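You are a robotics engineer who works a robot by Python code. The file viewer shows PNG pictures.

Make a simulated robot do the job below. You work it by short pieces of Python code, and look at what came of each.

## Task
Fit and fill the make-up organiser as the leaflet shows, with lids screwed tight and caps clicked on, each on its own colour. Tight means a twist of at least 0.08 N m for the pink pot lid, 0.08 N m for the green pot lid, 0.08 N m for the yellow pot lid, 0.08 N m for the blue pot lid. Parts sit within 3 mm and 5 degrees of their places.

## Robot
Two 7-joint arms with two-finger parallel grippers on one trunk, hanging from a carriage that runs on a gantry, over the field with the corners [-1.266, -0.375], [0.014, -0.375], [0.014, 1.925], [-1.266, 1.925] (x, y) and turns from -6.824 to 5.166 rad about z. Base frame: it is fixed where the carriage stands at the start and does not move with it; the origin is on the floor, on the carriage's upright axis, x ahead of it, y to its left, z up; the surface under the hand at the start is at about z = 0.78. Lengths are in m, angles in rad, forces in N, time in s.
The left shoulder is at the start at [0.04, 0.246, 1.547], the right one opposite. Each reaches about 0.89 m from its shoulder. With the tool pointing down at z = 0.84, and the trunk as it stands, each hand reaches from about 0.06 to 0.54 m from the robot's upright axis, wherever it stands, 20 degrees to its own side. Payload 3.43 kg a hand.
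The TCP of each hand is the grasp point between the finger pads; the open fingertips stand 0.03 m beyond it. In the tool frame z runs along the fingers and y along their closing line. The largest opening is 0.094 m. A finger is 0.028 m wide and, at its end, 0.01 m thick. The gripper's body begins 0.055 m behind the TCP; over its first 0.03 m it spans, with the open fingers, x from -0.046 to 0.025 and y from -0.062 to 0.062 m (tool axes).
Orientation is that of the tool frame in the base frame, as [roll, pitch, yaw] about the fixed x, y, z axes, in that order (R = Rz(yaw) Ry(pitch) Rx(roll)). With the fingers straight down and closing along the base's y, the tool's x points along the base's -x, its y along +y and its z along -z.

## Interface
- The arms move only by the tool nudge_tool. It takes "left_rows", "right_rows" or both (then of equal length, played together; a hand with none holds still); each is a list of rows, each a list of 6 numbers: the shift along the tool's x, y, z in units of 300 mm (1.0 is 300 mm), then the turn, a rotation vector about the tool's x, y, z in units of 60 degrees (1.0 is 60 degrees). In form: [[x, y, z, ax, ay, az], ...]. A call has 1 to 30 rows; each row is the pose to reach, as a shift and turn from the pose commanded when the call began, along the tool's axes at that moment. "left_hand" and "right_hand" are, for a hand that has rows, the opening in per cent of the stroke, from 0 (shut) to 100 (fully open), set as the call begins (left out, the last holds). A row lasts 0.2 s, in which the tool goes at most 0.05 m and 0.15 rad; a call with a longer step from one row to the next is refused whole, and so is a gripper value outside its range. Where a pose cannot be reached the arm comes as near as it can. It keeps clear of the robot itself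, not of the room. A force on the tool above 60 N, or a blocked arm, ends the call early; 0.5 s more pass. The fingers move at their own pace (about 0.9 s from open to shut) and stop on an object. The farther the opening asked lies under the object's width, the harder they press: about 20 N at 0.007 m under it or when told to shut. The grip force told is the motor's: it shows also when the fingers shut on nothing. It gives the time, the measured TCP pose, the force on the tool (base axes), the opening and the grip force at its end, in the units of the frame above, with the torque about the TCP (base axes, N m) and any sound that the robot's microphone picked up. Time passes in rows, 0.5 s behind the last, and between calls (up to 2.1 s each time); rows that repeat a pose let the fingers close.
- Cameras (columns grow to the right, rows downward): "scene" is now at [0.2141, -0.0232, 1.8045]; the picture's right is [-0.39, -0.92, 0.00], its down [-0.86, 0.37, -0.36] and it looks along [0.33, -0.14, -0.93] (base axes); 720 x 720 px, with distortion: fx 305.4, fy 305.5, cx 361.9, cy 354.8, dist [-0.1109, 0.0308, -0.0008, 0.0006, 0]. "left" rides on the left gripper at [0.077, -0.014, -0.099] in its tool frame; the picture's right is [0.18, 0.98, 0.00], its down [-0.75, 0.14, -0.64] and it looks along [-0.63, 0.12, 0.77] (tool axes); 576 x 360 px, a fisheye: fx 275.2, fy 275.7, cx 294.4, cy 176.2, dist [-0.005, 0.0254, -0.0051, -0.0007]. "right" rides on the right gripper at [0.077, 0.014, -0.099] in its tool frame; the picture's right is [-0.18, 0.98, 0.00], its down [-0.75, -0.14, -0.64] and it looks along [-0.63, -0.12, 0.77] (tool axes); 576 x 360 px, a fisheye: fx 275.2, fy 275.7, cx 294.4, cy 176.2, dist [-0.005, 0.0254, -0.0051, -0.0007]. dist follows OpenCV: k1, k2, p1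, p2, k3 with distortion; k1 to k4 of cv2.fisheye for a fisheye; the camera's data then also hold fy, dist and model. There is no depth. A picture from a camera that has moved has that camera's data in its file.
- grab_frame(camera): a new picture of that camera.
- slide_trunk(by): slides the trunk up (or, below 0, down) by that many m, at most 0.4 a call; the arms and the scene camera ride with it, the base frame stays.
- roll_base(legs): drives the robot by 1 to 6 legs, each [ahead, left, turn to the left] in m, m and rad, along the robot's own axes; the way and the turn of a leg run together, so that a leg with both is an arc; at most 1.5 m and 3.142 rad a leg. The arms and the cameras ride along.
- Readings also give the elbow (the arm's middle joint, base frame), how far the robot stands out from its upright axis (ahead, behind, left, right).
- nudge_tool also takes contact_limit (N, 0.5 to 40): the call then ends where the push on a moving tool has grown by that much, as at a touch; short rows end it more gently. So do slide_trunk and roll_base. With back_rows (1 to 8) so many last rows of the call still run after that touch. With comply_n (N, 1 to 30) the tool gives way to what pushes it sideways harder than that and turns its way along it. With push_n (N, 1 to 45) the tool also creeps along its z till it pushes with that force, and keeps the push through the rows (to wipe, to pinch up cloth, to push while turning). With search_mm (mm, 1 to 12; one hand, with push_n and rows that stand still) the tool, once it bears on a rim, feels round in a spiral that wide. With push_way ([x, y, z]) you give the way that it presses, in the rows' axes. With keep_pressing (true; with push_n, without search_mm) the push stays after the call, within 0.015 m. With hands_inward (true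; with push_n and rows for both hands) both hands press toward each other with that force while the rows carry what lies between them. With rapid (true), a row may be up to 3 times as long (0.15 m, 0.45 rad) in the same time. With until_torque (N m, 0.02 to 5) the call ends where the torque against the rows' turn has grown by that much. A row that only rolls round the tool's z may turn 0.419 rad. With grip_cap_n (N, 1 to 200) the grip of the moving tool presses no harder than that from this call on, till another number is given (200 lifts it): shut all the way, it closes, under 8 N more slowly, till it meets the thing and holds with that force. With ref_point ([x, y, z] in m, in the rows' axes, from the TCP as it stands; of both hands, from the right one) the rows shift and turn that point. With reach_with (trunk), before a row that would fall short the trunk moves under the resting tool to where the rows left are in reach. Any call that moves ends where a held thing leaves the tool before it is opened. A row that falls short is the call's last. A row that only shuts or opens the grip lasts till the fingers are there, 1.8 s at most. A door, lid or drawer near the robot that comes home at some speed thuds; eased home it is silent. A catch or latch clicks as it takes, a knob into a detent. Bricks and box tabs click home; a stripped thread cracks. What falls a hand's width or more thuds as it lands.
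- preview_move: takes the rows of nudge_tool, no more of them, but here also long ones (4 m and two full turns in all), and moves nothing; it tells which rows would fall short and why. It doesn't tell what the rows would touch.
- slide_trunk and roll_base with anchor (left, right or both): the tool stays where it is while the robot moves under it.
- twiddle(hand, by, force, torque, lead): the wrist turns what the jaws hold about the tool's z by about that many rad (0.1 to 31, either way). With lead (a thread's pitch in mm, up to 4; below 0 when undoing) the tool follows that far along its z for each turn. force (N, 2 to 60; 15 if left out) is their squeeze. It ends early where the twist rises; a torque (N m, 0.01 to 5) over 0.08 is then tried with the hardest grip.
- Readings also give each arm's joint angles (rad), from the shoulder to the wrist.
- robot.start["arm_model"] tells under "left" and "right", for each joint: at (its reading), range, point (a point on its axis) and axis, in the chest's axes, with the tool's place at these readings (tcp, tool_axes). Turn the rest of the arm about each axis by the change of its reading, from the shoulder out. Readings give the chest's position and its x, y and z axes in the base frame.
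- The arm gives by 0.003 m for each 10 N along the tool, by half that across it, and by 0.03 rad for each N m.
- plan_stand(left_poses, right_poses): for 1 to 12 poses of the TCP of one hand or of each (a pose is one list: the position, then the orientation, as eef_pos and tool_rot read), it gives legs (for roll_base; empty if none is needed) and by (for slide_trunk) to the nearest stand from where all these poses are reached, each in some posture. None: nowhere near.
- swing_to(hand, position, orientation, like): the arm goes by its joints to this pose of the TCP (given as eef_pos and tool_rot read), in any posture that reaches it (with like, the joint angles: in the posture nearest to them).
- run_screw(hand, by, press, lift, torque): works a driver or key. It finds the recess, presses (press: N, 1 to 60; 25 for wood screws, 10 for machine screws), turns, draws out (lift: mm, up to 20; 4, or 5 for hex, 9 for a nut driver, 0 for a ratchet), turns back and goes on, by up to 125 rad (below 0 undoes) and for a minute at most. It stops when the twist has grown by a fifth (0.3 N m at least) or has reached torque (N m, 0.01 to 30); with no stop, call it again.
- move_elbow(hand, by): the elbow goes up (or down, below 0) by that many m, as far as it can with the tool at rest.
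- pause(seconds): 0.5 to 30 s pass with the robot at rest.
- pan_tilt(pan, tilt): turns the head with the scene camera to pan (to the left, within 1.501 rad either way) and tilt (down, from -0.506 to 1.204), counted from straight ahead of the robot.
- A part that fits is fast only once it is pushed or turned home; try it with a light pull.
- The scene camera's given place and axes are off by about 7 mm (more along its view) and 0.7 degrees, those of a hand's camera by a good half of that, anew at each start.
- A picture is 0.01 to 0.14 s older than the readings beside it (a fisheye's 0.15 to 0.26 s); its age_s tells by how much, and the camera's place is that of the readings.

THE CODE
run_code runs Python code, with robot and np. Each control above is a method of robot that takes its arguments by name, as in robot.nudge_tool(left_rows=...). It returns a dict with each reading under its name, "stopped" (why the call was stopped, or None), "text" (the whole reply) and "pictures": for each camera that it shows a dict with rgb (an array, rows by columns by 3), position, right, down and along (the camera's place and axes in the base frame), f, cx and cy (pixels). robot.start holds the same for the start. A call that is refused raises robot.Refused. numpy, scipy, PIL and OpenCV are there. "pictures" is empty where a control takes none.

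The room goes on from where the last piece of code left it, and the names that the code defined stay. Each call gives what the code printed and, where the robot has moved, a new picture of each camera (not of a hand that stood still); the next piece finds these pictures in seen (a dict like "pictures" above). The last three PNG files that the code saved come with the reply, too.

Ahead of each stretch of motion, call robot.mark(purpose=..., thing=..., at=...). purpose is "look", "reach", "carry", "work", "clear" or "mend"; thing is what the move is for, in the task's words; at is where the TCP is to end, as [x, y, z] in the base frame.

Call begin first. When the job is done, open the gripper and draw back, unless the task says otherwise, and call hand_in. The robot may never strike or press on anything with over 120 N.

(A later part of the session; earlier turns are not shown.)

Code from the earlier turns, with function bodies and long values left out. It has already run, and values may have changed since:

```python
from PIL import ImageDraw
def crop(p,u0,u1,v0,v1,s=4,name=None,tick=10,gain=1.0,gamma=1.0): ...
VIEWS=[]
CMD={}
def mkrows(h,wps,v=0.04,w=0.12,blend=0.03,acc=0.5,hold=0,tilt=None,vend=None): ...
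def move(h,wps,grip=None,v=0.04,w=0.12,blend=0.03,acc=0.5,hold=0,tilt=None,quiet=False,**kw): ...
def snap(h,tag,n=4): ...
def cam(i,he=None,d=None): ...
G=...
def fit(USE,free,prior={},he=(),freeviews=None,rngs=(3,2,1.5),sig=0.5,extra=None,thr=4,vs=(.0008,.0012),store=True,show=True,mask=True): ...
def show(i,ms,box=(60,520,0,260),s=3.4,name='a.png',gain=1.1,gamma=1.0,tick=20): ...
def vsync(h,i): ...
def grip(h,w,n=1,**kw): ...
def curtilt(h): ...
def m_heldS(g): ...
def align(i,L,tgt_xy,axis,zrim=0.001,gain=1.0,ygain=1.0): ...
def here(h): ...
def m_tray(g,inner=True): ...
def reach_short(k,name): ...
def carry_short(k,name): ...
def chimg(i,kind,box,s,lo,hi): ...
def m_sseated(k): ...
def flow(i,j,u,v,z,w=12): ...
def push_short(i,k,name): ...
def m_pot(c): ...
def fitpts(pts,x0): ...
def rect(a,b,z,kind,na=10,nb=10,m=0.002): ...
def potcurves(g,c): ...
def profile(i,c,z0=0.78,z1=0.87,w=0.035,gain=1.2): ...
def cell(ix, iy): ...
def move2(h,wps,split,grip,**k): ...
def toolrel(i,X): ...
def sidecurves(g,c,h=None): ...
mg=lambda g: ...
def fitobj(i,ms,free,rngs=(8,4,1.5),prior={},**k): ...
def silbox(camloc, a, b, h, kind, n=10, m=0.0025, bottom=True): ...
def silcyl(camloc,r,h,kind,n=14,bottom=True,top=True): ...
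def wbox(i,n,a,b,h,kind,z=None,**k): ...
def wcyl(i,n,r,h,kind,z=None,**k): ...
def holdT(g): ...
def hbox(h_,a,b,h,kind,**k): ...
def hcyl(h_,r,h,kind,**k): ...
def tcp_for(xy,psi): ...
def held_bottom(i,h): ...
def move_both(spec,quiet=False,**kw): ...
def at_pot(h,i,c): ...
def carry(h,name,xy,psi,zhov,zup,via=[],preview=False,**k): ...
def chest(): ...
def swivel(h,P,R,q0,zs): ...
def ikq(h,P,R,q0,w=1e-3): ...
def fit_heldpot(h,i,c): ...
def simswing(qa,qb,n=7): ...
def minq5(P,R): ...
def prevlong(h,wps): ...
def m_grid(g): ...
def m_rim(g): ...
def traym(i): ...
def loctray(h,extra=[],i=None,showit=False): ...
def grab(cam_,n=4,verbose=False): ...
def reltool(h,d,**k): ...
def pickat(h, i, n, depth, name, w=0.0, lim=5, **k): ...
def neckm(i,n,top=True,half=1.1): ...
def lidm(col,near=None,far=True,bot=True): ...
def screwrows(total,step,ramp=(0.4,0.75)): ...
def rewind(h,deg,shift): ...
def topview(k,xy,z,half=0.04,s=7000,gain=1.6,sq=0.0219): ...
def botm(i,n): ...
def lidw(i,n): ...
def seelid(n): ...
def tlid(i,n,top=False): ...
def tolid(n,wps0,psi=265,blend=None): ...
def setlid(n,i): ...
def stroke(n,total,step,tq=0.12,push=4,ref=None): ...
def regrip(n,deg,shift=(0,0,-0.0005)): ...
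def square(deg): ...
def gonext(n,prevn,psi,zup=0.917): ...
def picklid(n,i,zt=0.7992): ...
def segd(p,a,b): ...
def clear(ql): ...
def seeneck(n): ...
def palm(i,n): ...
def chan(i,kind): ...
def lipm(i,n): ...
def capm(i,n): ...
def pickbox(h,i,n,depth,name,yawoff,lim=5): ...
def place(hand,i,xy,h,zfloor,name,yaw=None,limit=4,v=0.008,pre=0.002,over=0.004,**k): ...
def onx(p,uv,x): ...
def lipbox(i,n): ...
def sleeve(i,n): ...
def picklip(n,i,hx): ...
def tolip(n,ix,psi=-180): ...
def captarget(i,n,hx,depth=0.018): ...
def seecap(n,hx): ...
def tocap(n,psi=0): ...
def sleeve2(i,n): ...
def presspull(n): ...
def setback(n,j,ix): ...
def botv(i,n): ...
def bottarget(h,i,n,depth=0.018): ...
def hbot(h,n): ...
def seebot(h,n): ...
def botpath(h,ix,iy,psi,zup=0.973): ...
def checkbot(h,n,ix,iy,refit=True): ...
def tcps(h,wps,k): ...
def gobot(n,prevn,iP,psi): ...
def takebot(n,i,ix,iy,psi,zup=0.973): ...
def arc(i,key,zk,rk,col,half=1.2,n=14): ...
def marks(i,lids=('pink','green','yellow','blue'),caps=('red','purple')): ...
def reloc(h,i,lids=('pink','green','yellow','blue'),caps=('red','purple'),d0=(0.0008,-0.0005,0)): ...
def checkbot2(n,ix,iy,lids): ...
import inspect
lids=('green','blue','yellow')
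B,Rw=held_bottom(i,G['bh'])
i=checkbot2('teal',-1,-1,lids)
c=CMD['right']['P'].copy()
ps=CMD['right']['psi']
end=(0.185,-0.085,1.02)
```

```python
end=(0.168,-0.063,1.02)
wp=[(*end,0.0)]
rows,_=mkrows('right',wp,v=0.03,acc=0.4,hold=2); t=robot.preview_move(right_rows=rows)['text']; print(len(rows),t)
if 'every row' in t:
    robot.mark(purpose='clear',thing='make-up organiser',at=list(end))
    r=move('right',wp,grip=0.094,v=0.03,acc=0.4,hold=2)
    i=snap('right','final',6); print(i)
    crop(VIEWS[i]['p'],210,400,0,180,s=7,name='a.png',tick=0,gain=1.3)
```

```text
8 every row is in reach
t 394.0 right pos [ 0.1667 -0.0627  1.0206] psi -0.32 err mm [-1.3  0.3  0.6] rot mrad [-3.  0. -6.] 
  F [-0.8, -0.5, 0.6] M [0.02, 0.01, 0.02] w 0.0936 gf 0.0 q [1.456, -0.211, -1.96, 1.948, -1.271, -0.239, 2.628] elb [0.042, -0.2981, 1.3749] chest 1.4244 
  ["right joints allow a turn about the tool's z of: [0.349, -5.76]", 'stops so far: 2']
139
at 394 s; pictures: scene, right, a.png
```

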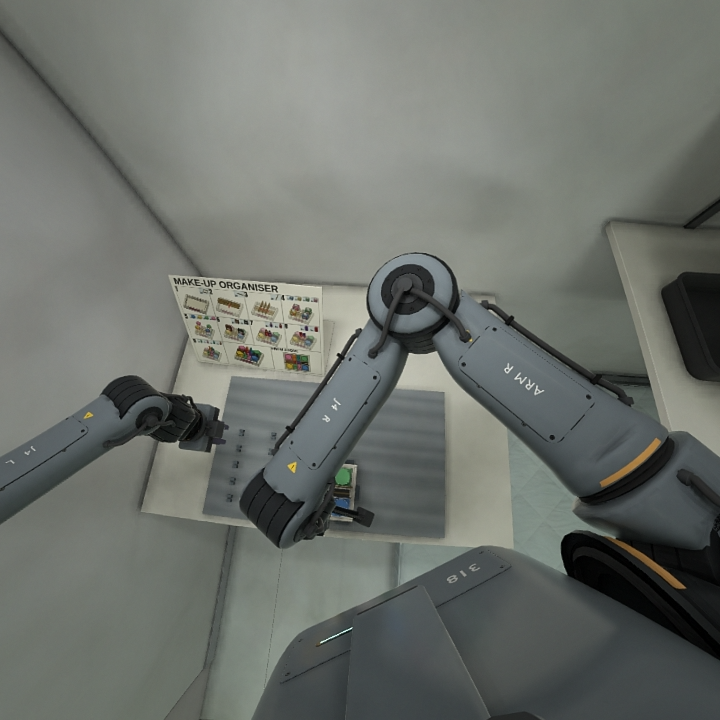

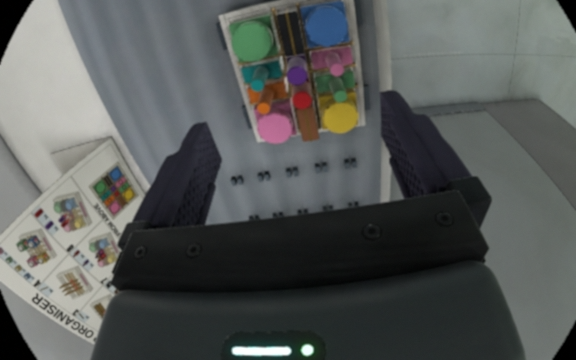

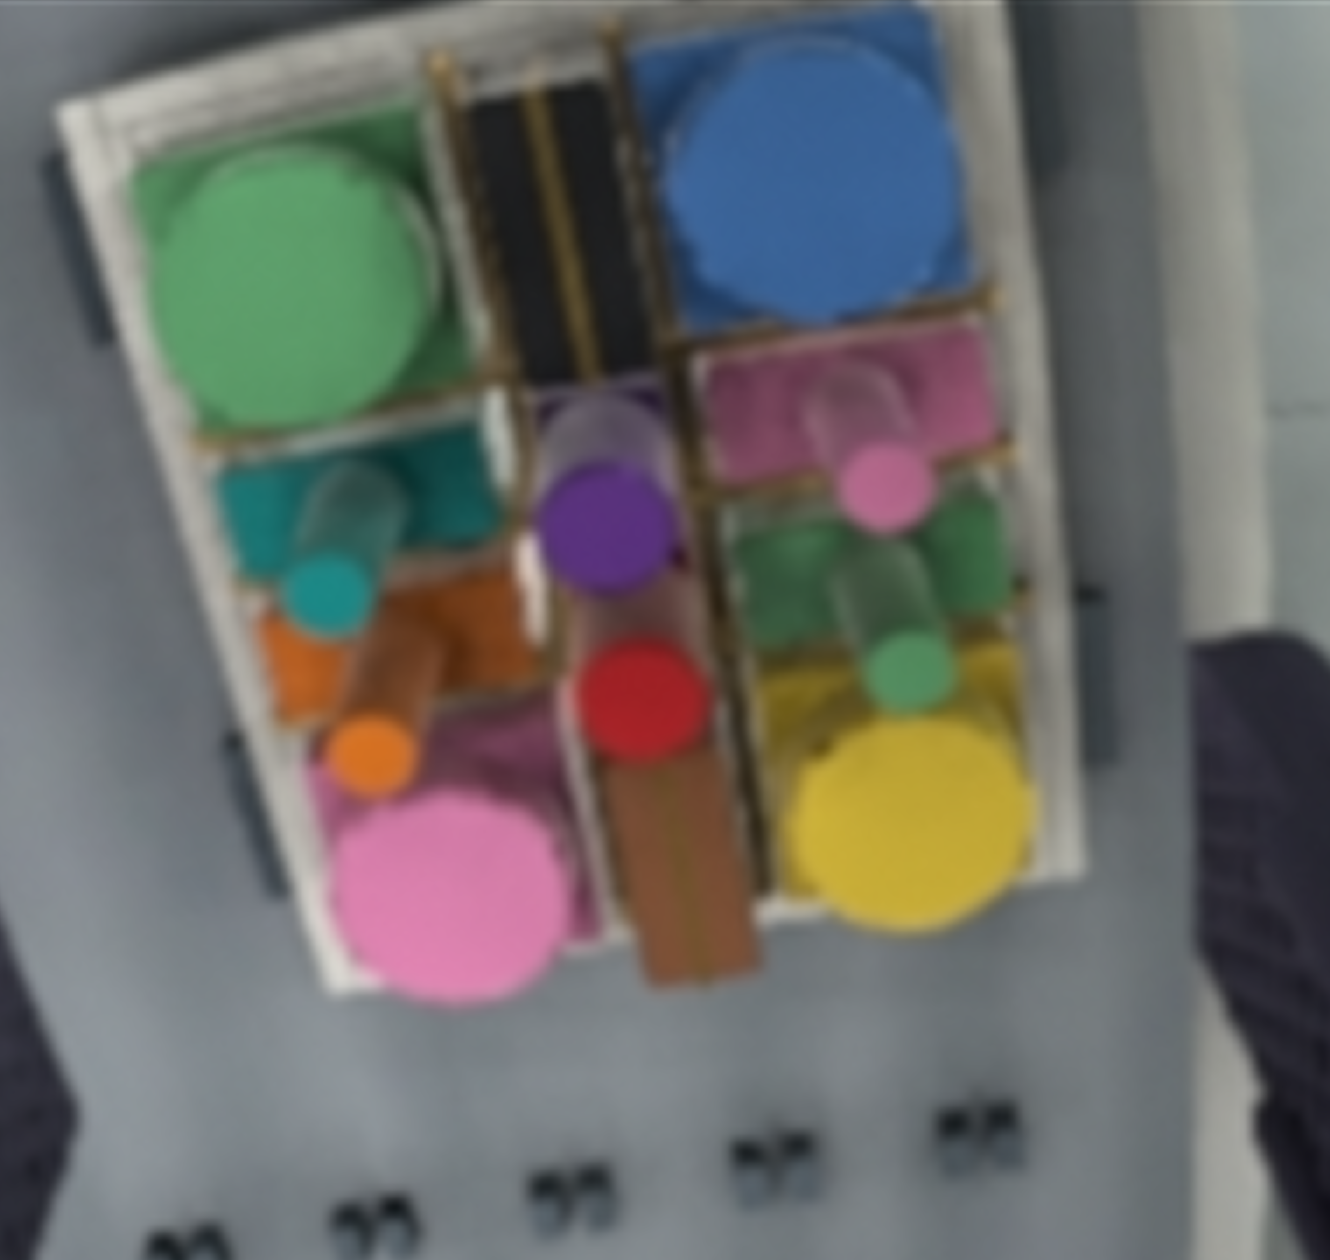

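```python
L4=('pink','green','yellow','blue')
reloc('right',i,lids=L4,d0=(0,0,0))
cells={'pinkT':(2,-1),'greenT':(-2,-1),'yellowT':(2,1),'blueT':(-2,1),'redU':(1,0),'purpleU':(-1,0)}
stems={'orange':(1,-1),'teal':(-1,-1),'green':(1,1),'pink':(-1,1)}
Gs=dict(G); G['Sz']=0.8712; G['Sr']=0.0062
for n,c_ in stems.items(): G[n+'Sx'],G[n+'Sy']=cell(*c_)
ms=marks(i,L4)+[arc(i,n+'S','Sz','Sr',n,2.4) for n in stems]
free=[k+a for k in cells for a in 'xy']+[n+'S'+a for n in stems for a in 'xy']
fit({i:ms},free,freeviews=[],rngs=(3,1.5),thr=2,show=False)
for k,c_ in list(cells.items())+[(n+'S',c_) for n,c_ in stems.items()]:
    print(k,np.round((np.array([G[k+'x'],G[k+'y']])-cell(*c_))*1e3,1))
show(i,ms+traym(i),box=(210,390,0,160),s=7,gain=1.3,tick=0)
sc=grab('scene'); crop(sc,165,335,265,385,s=7,name='b.png',tick=0,gain=1.2)
crop(VIEWS[137]['p'],55,150,185,280,s=9,name='c.png',tick=0,gain=1.6)
```

```text
view 139 n 211 mad 0.22 d [ 1.1 -0.4 -0.6  0.4  0.   0.4]
P [ 0.1683 -0.0621  1.0203] psi -0.31 vs cmd [0.3 0.9 0.3]
pinkT [-0.6  0.9]
greenT [0.6 0.8]
yellowT [-1.2 -0.7]
blueT [-0.5 -1.4]
redU [0.5 0.2]
purpleU [0.2 0.5]
orangeS [ 0.1 -0.8]
tealS [ 1.  -0.5]
greenS [1.3 0. ]
pinkS [0.5 0.1]
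at 394 s; pictures: a.png, b.png, c.png
```

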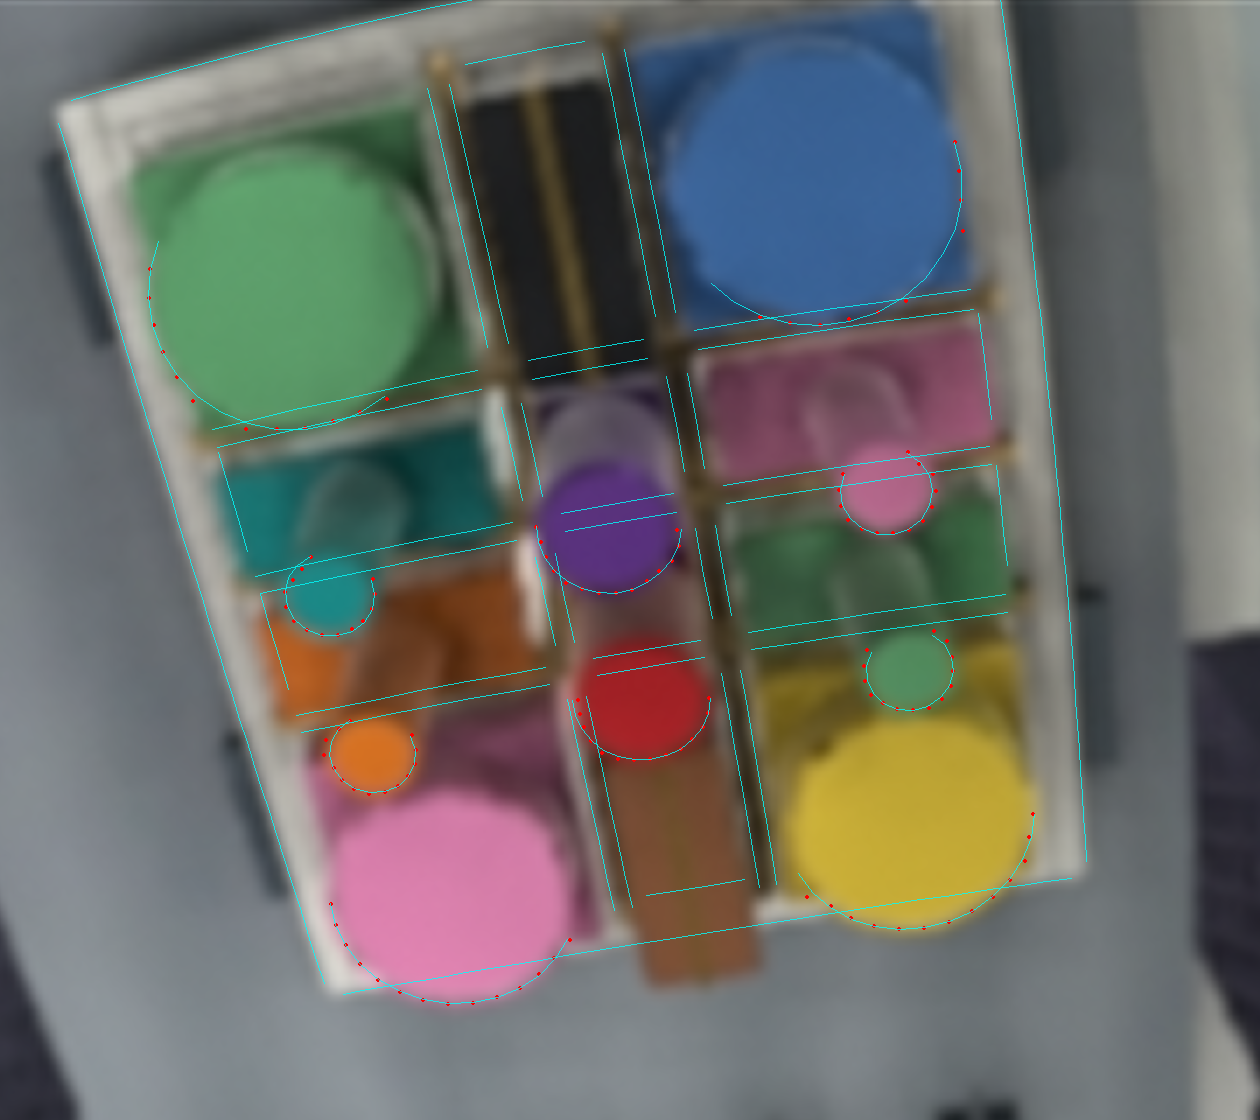

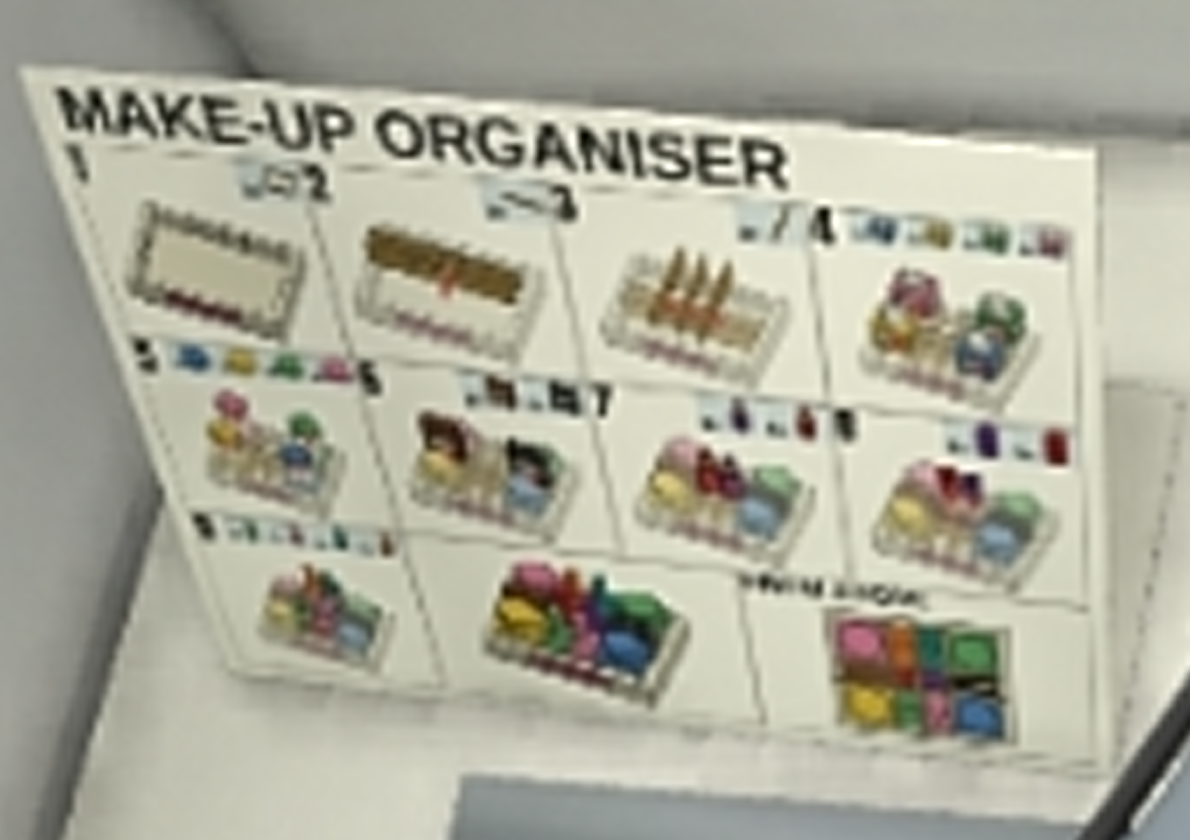

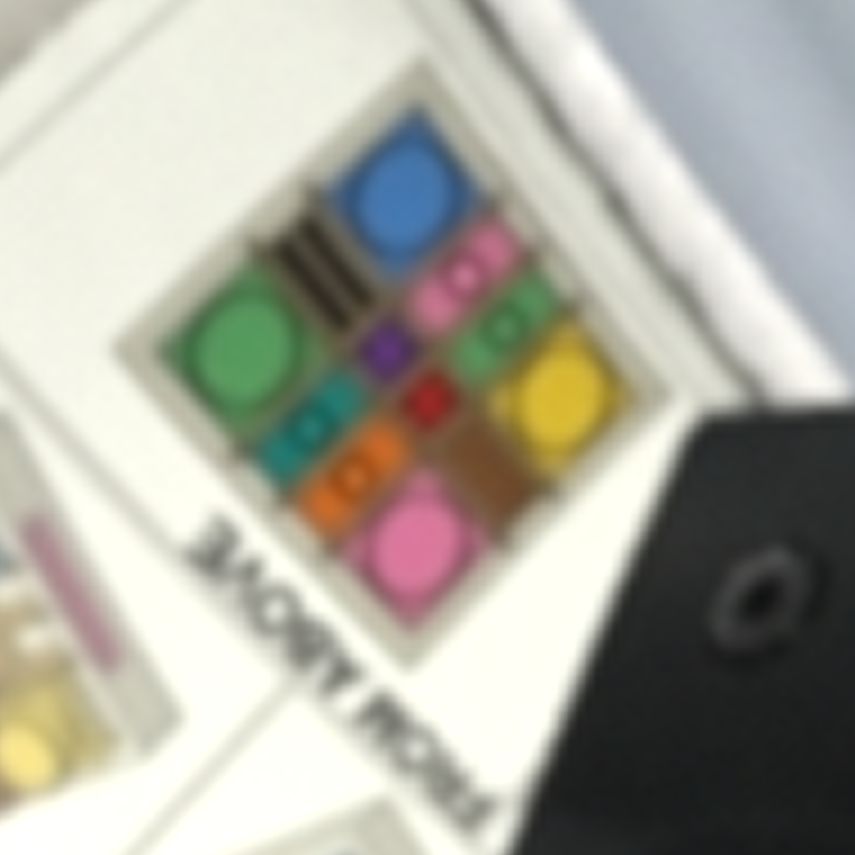

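```python
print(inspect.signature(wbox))
p=cam(i); S=6000; half=0.095
def tv(z):
    im=topview(i,(G['tx'],G['ty']),z,half=half,s=S,gain=1.4,sq=0); return im,ImageDraw.Draw(im)
def rect(d,c_,a,b):
    x,y=cell(*c_); u=(G['tx']+half-x)*S; v=(y-G['ty']+half)*S; d.rectangle([u-a*S,v-b*S,u+a*S,v+b*S],outline=(0,255,255))
im,d=tv(G['fz']+G['qh'])
for c_ in((2,0),(-2,0)): rect(d,c_,G['qa'],G['qb'])
im.save('a.png')
im,d=tv(G['fz']+0.0365)
for c_ in stems.values(): rect(d,c_,G['bb'],G['ba'])
for c_ in((2,1),(-2,1),(2,-1),(-2,-1)): rect(d,c_,G['pa'],G['pa'])
im.save('b.png')
```

```text
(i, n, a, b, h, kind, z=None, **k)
at 394 s; pictures: a.png, b.png
```

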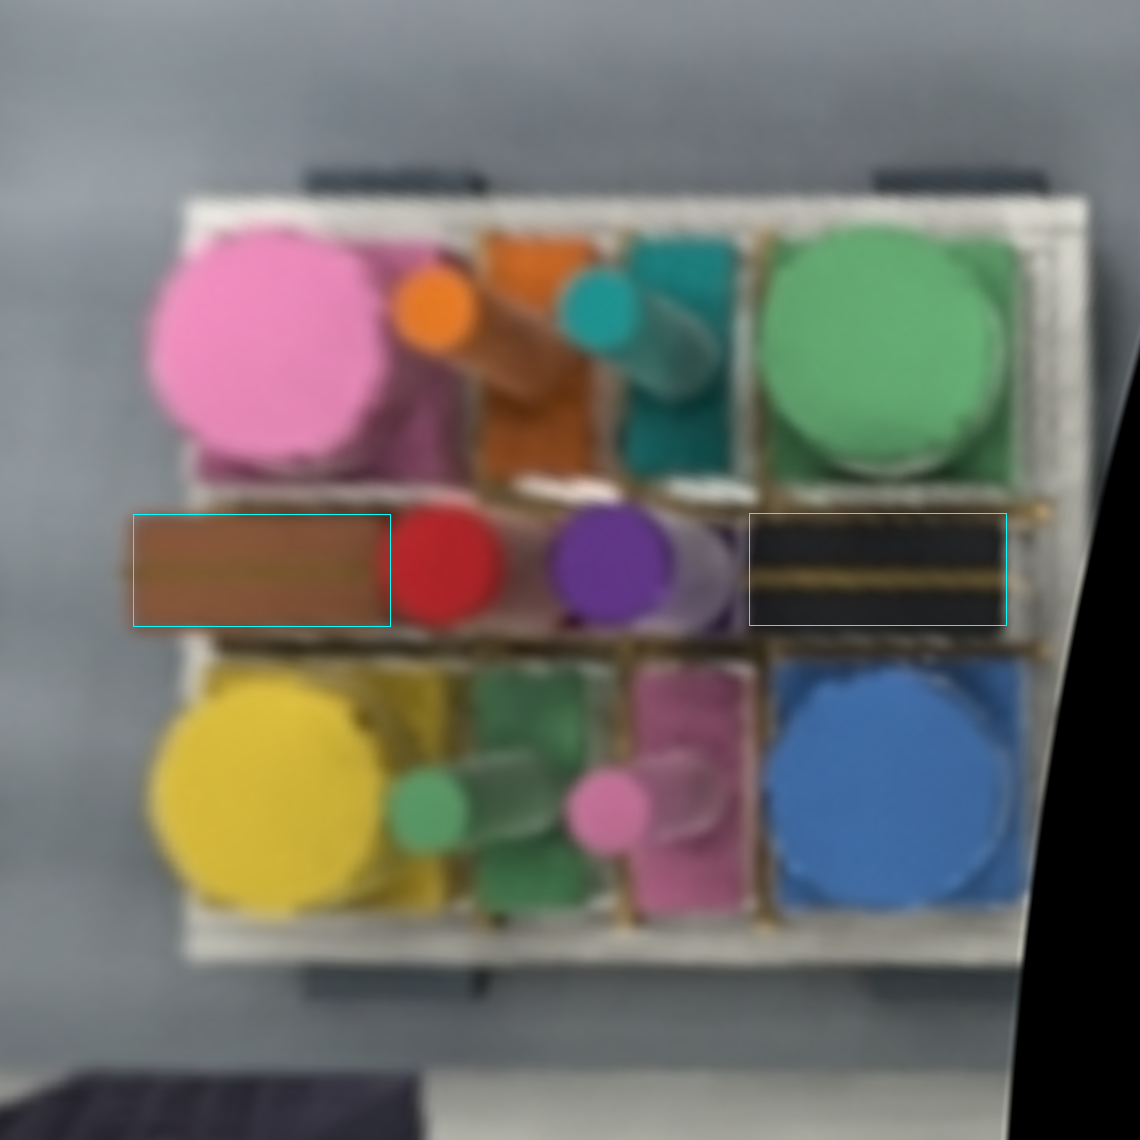

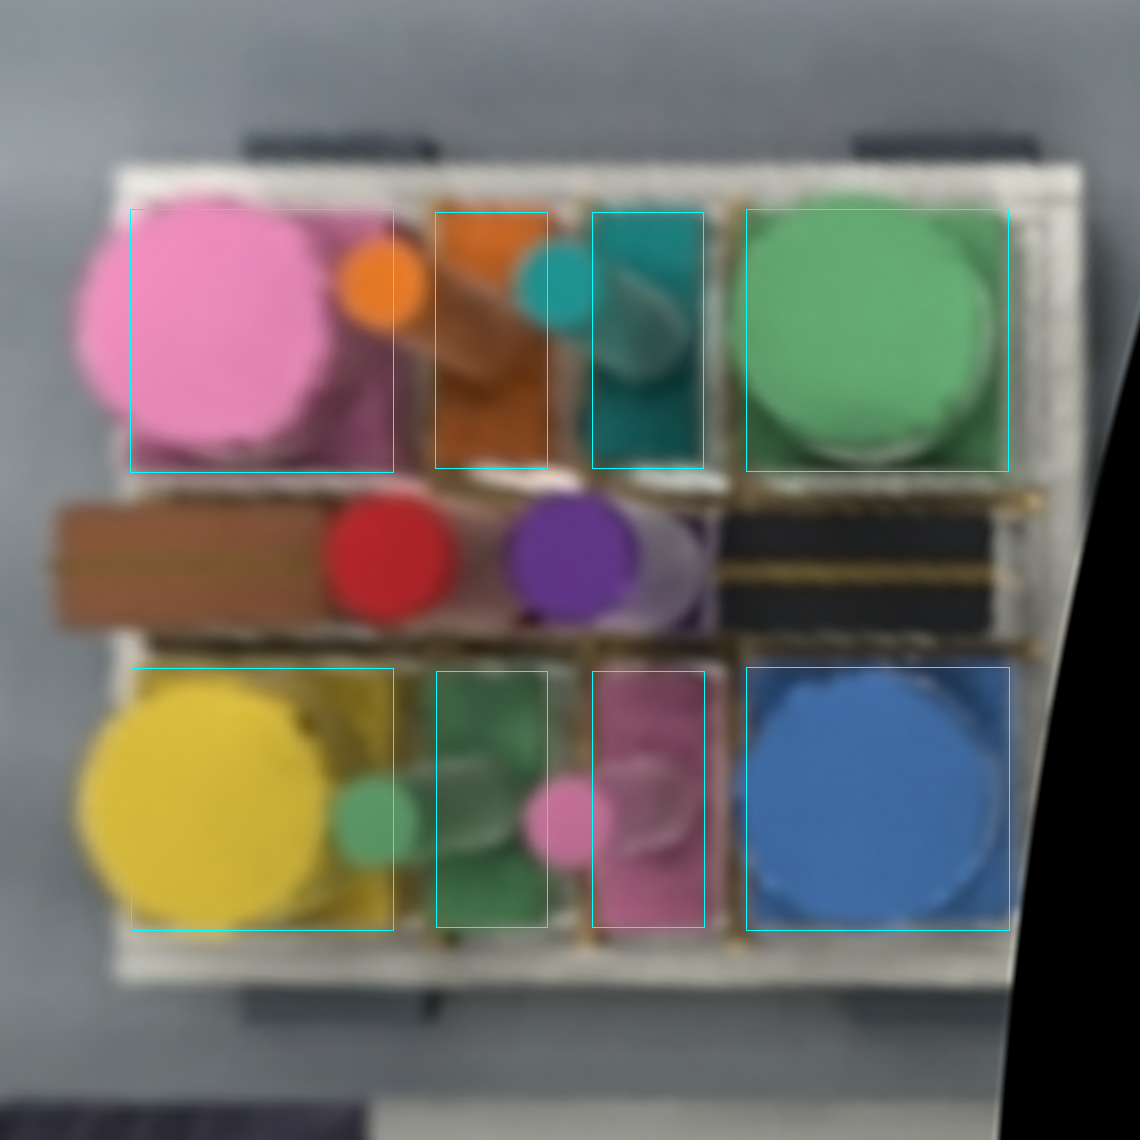

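Request:
hand_in()

```text
Handed in.
```

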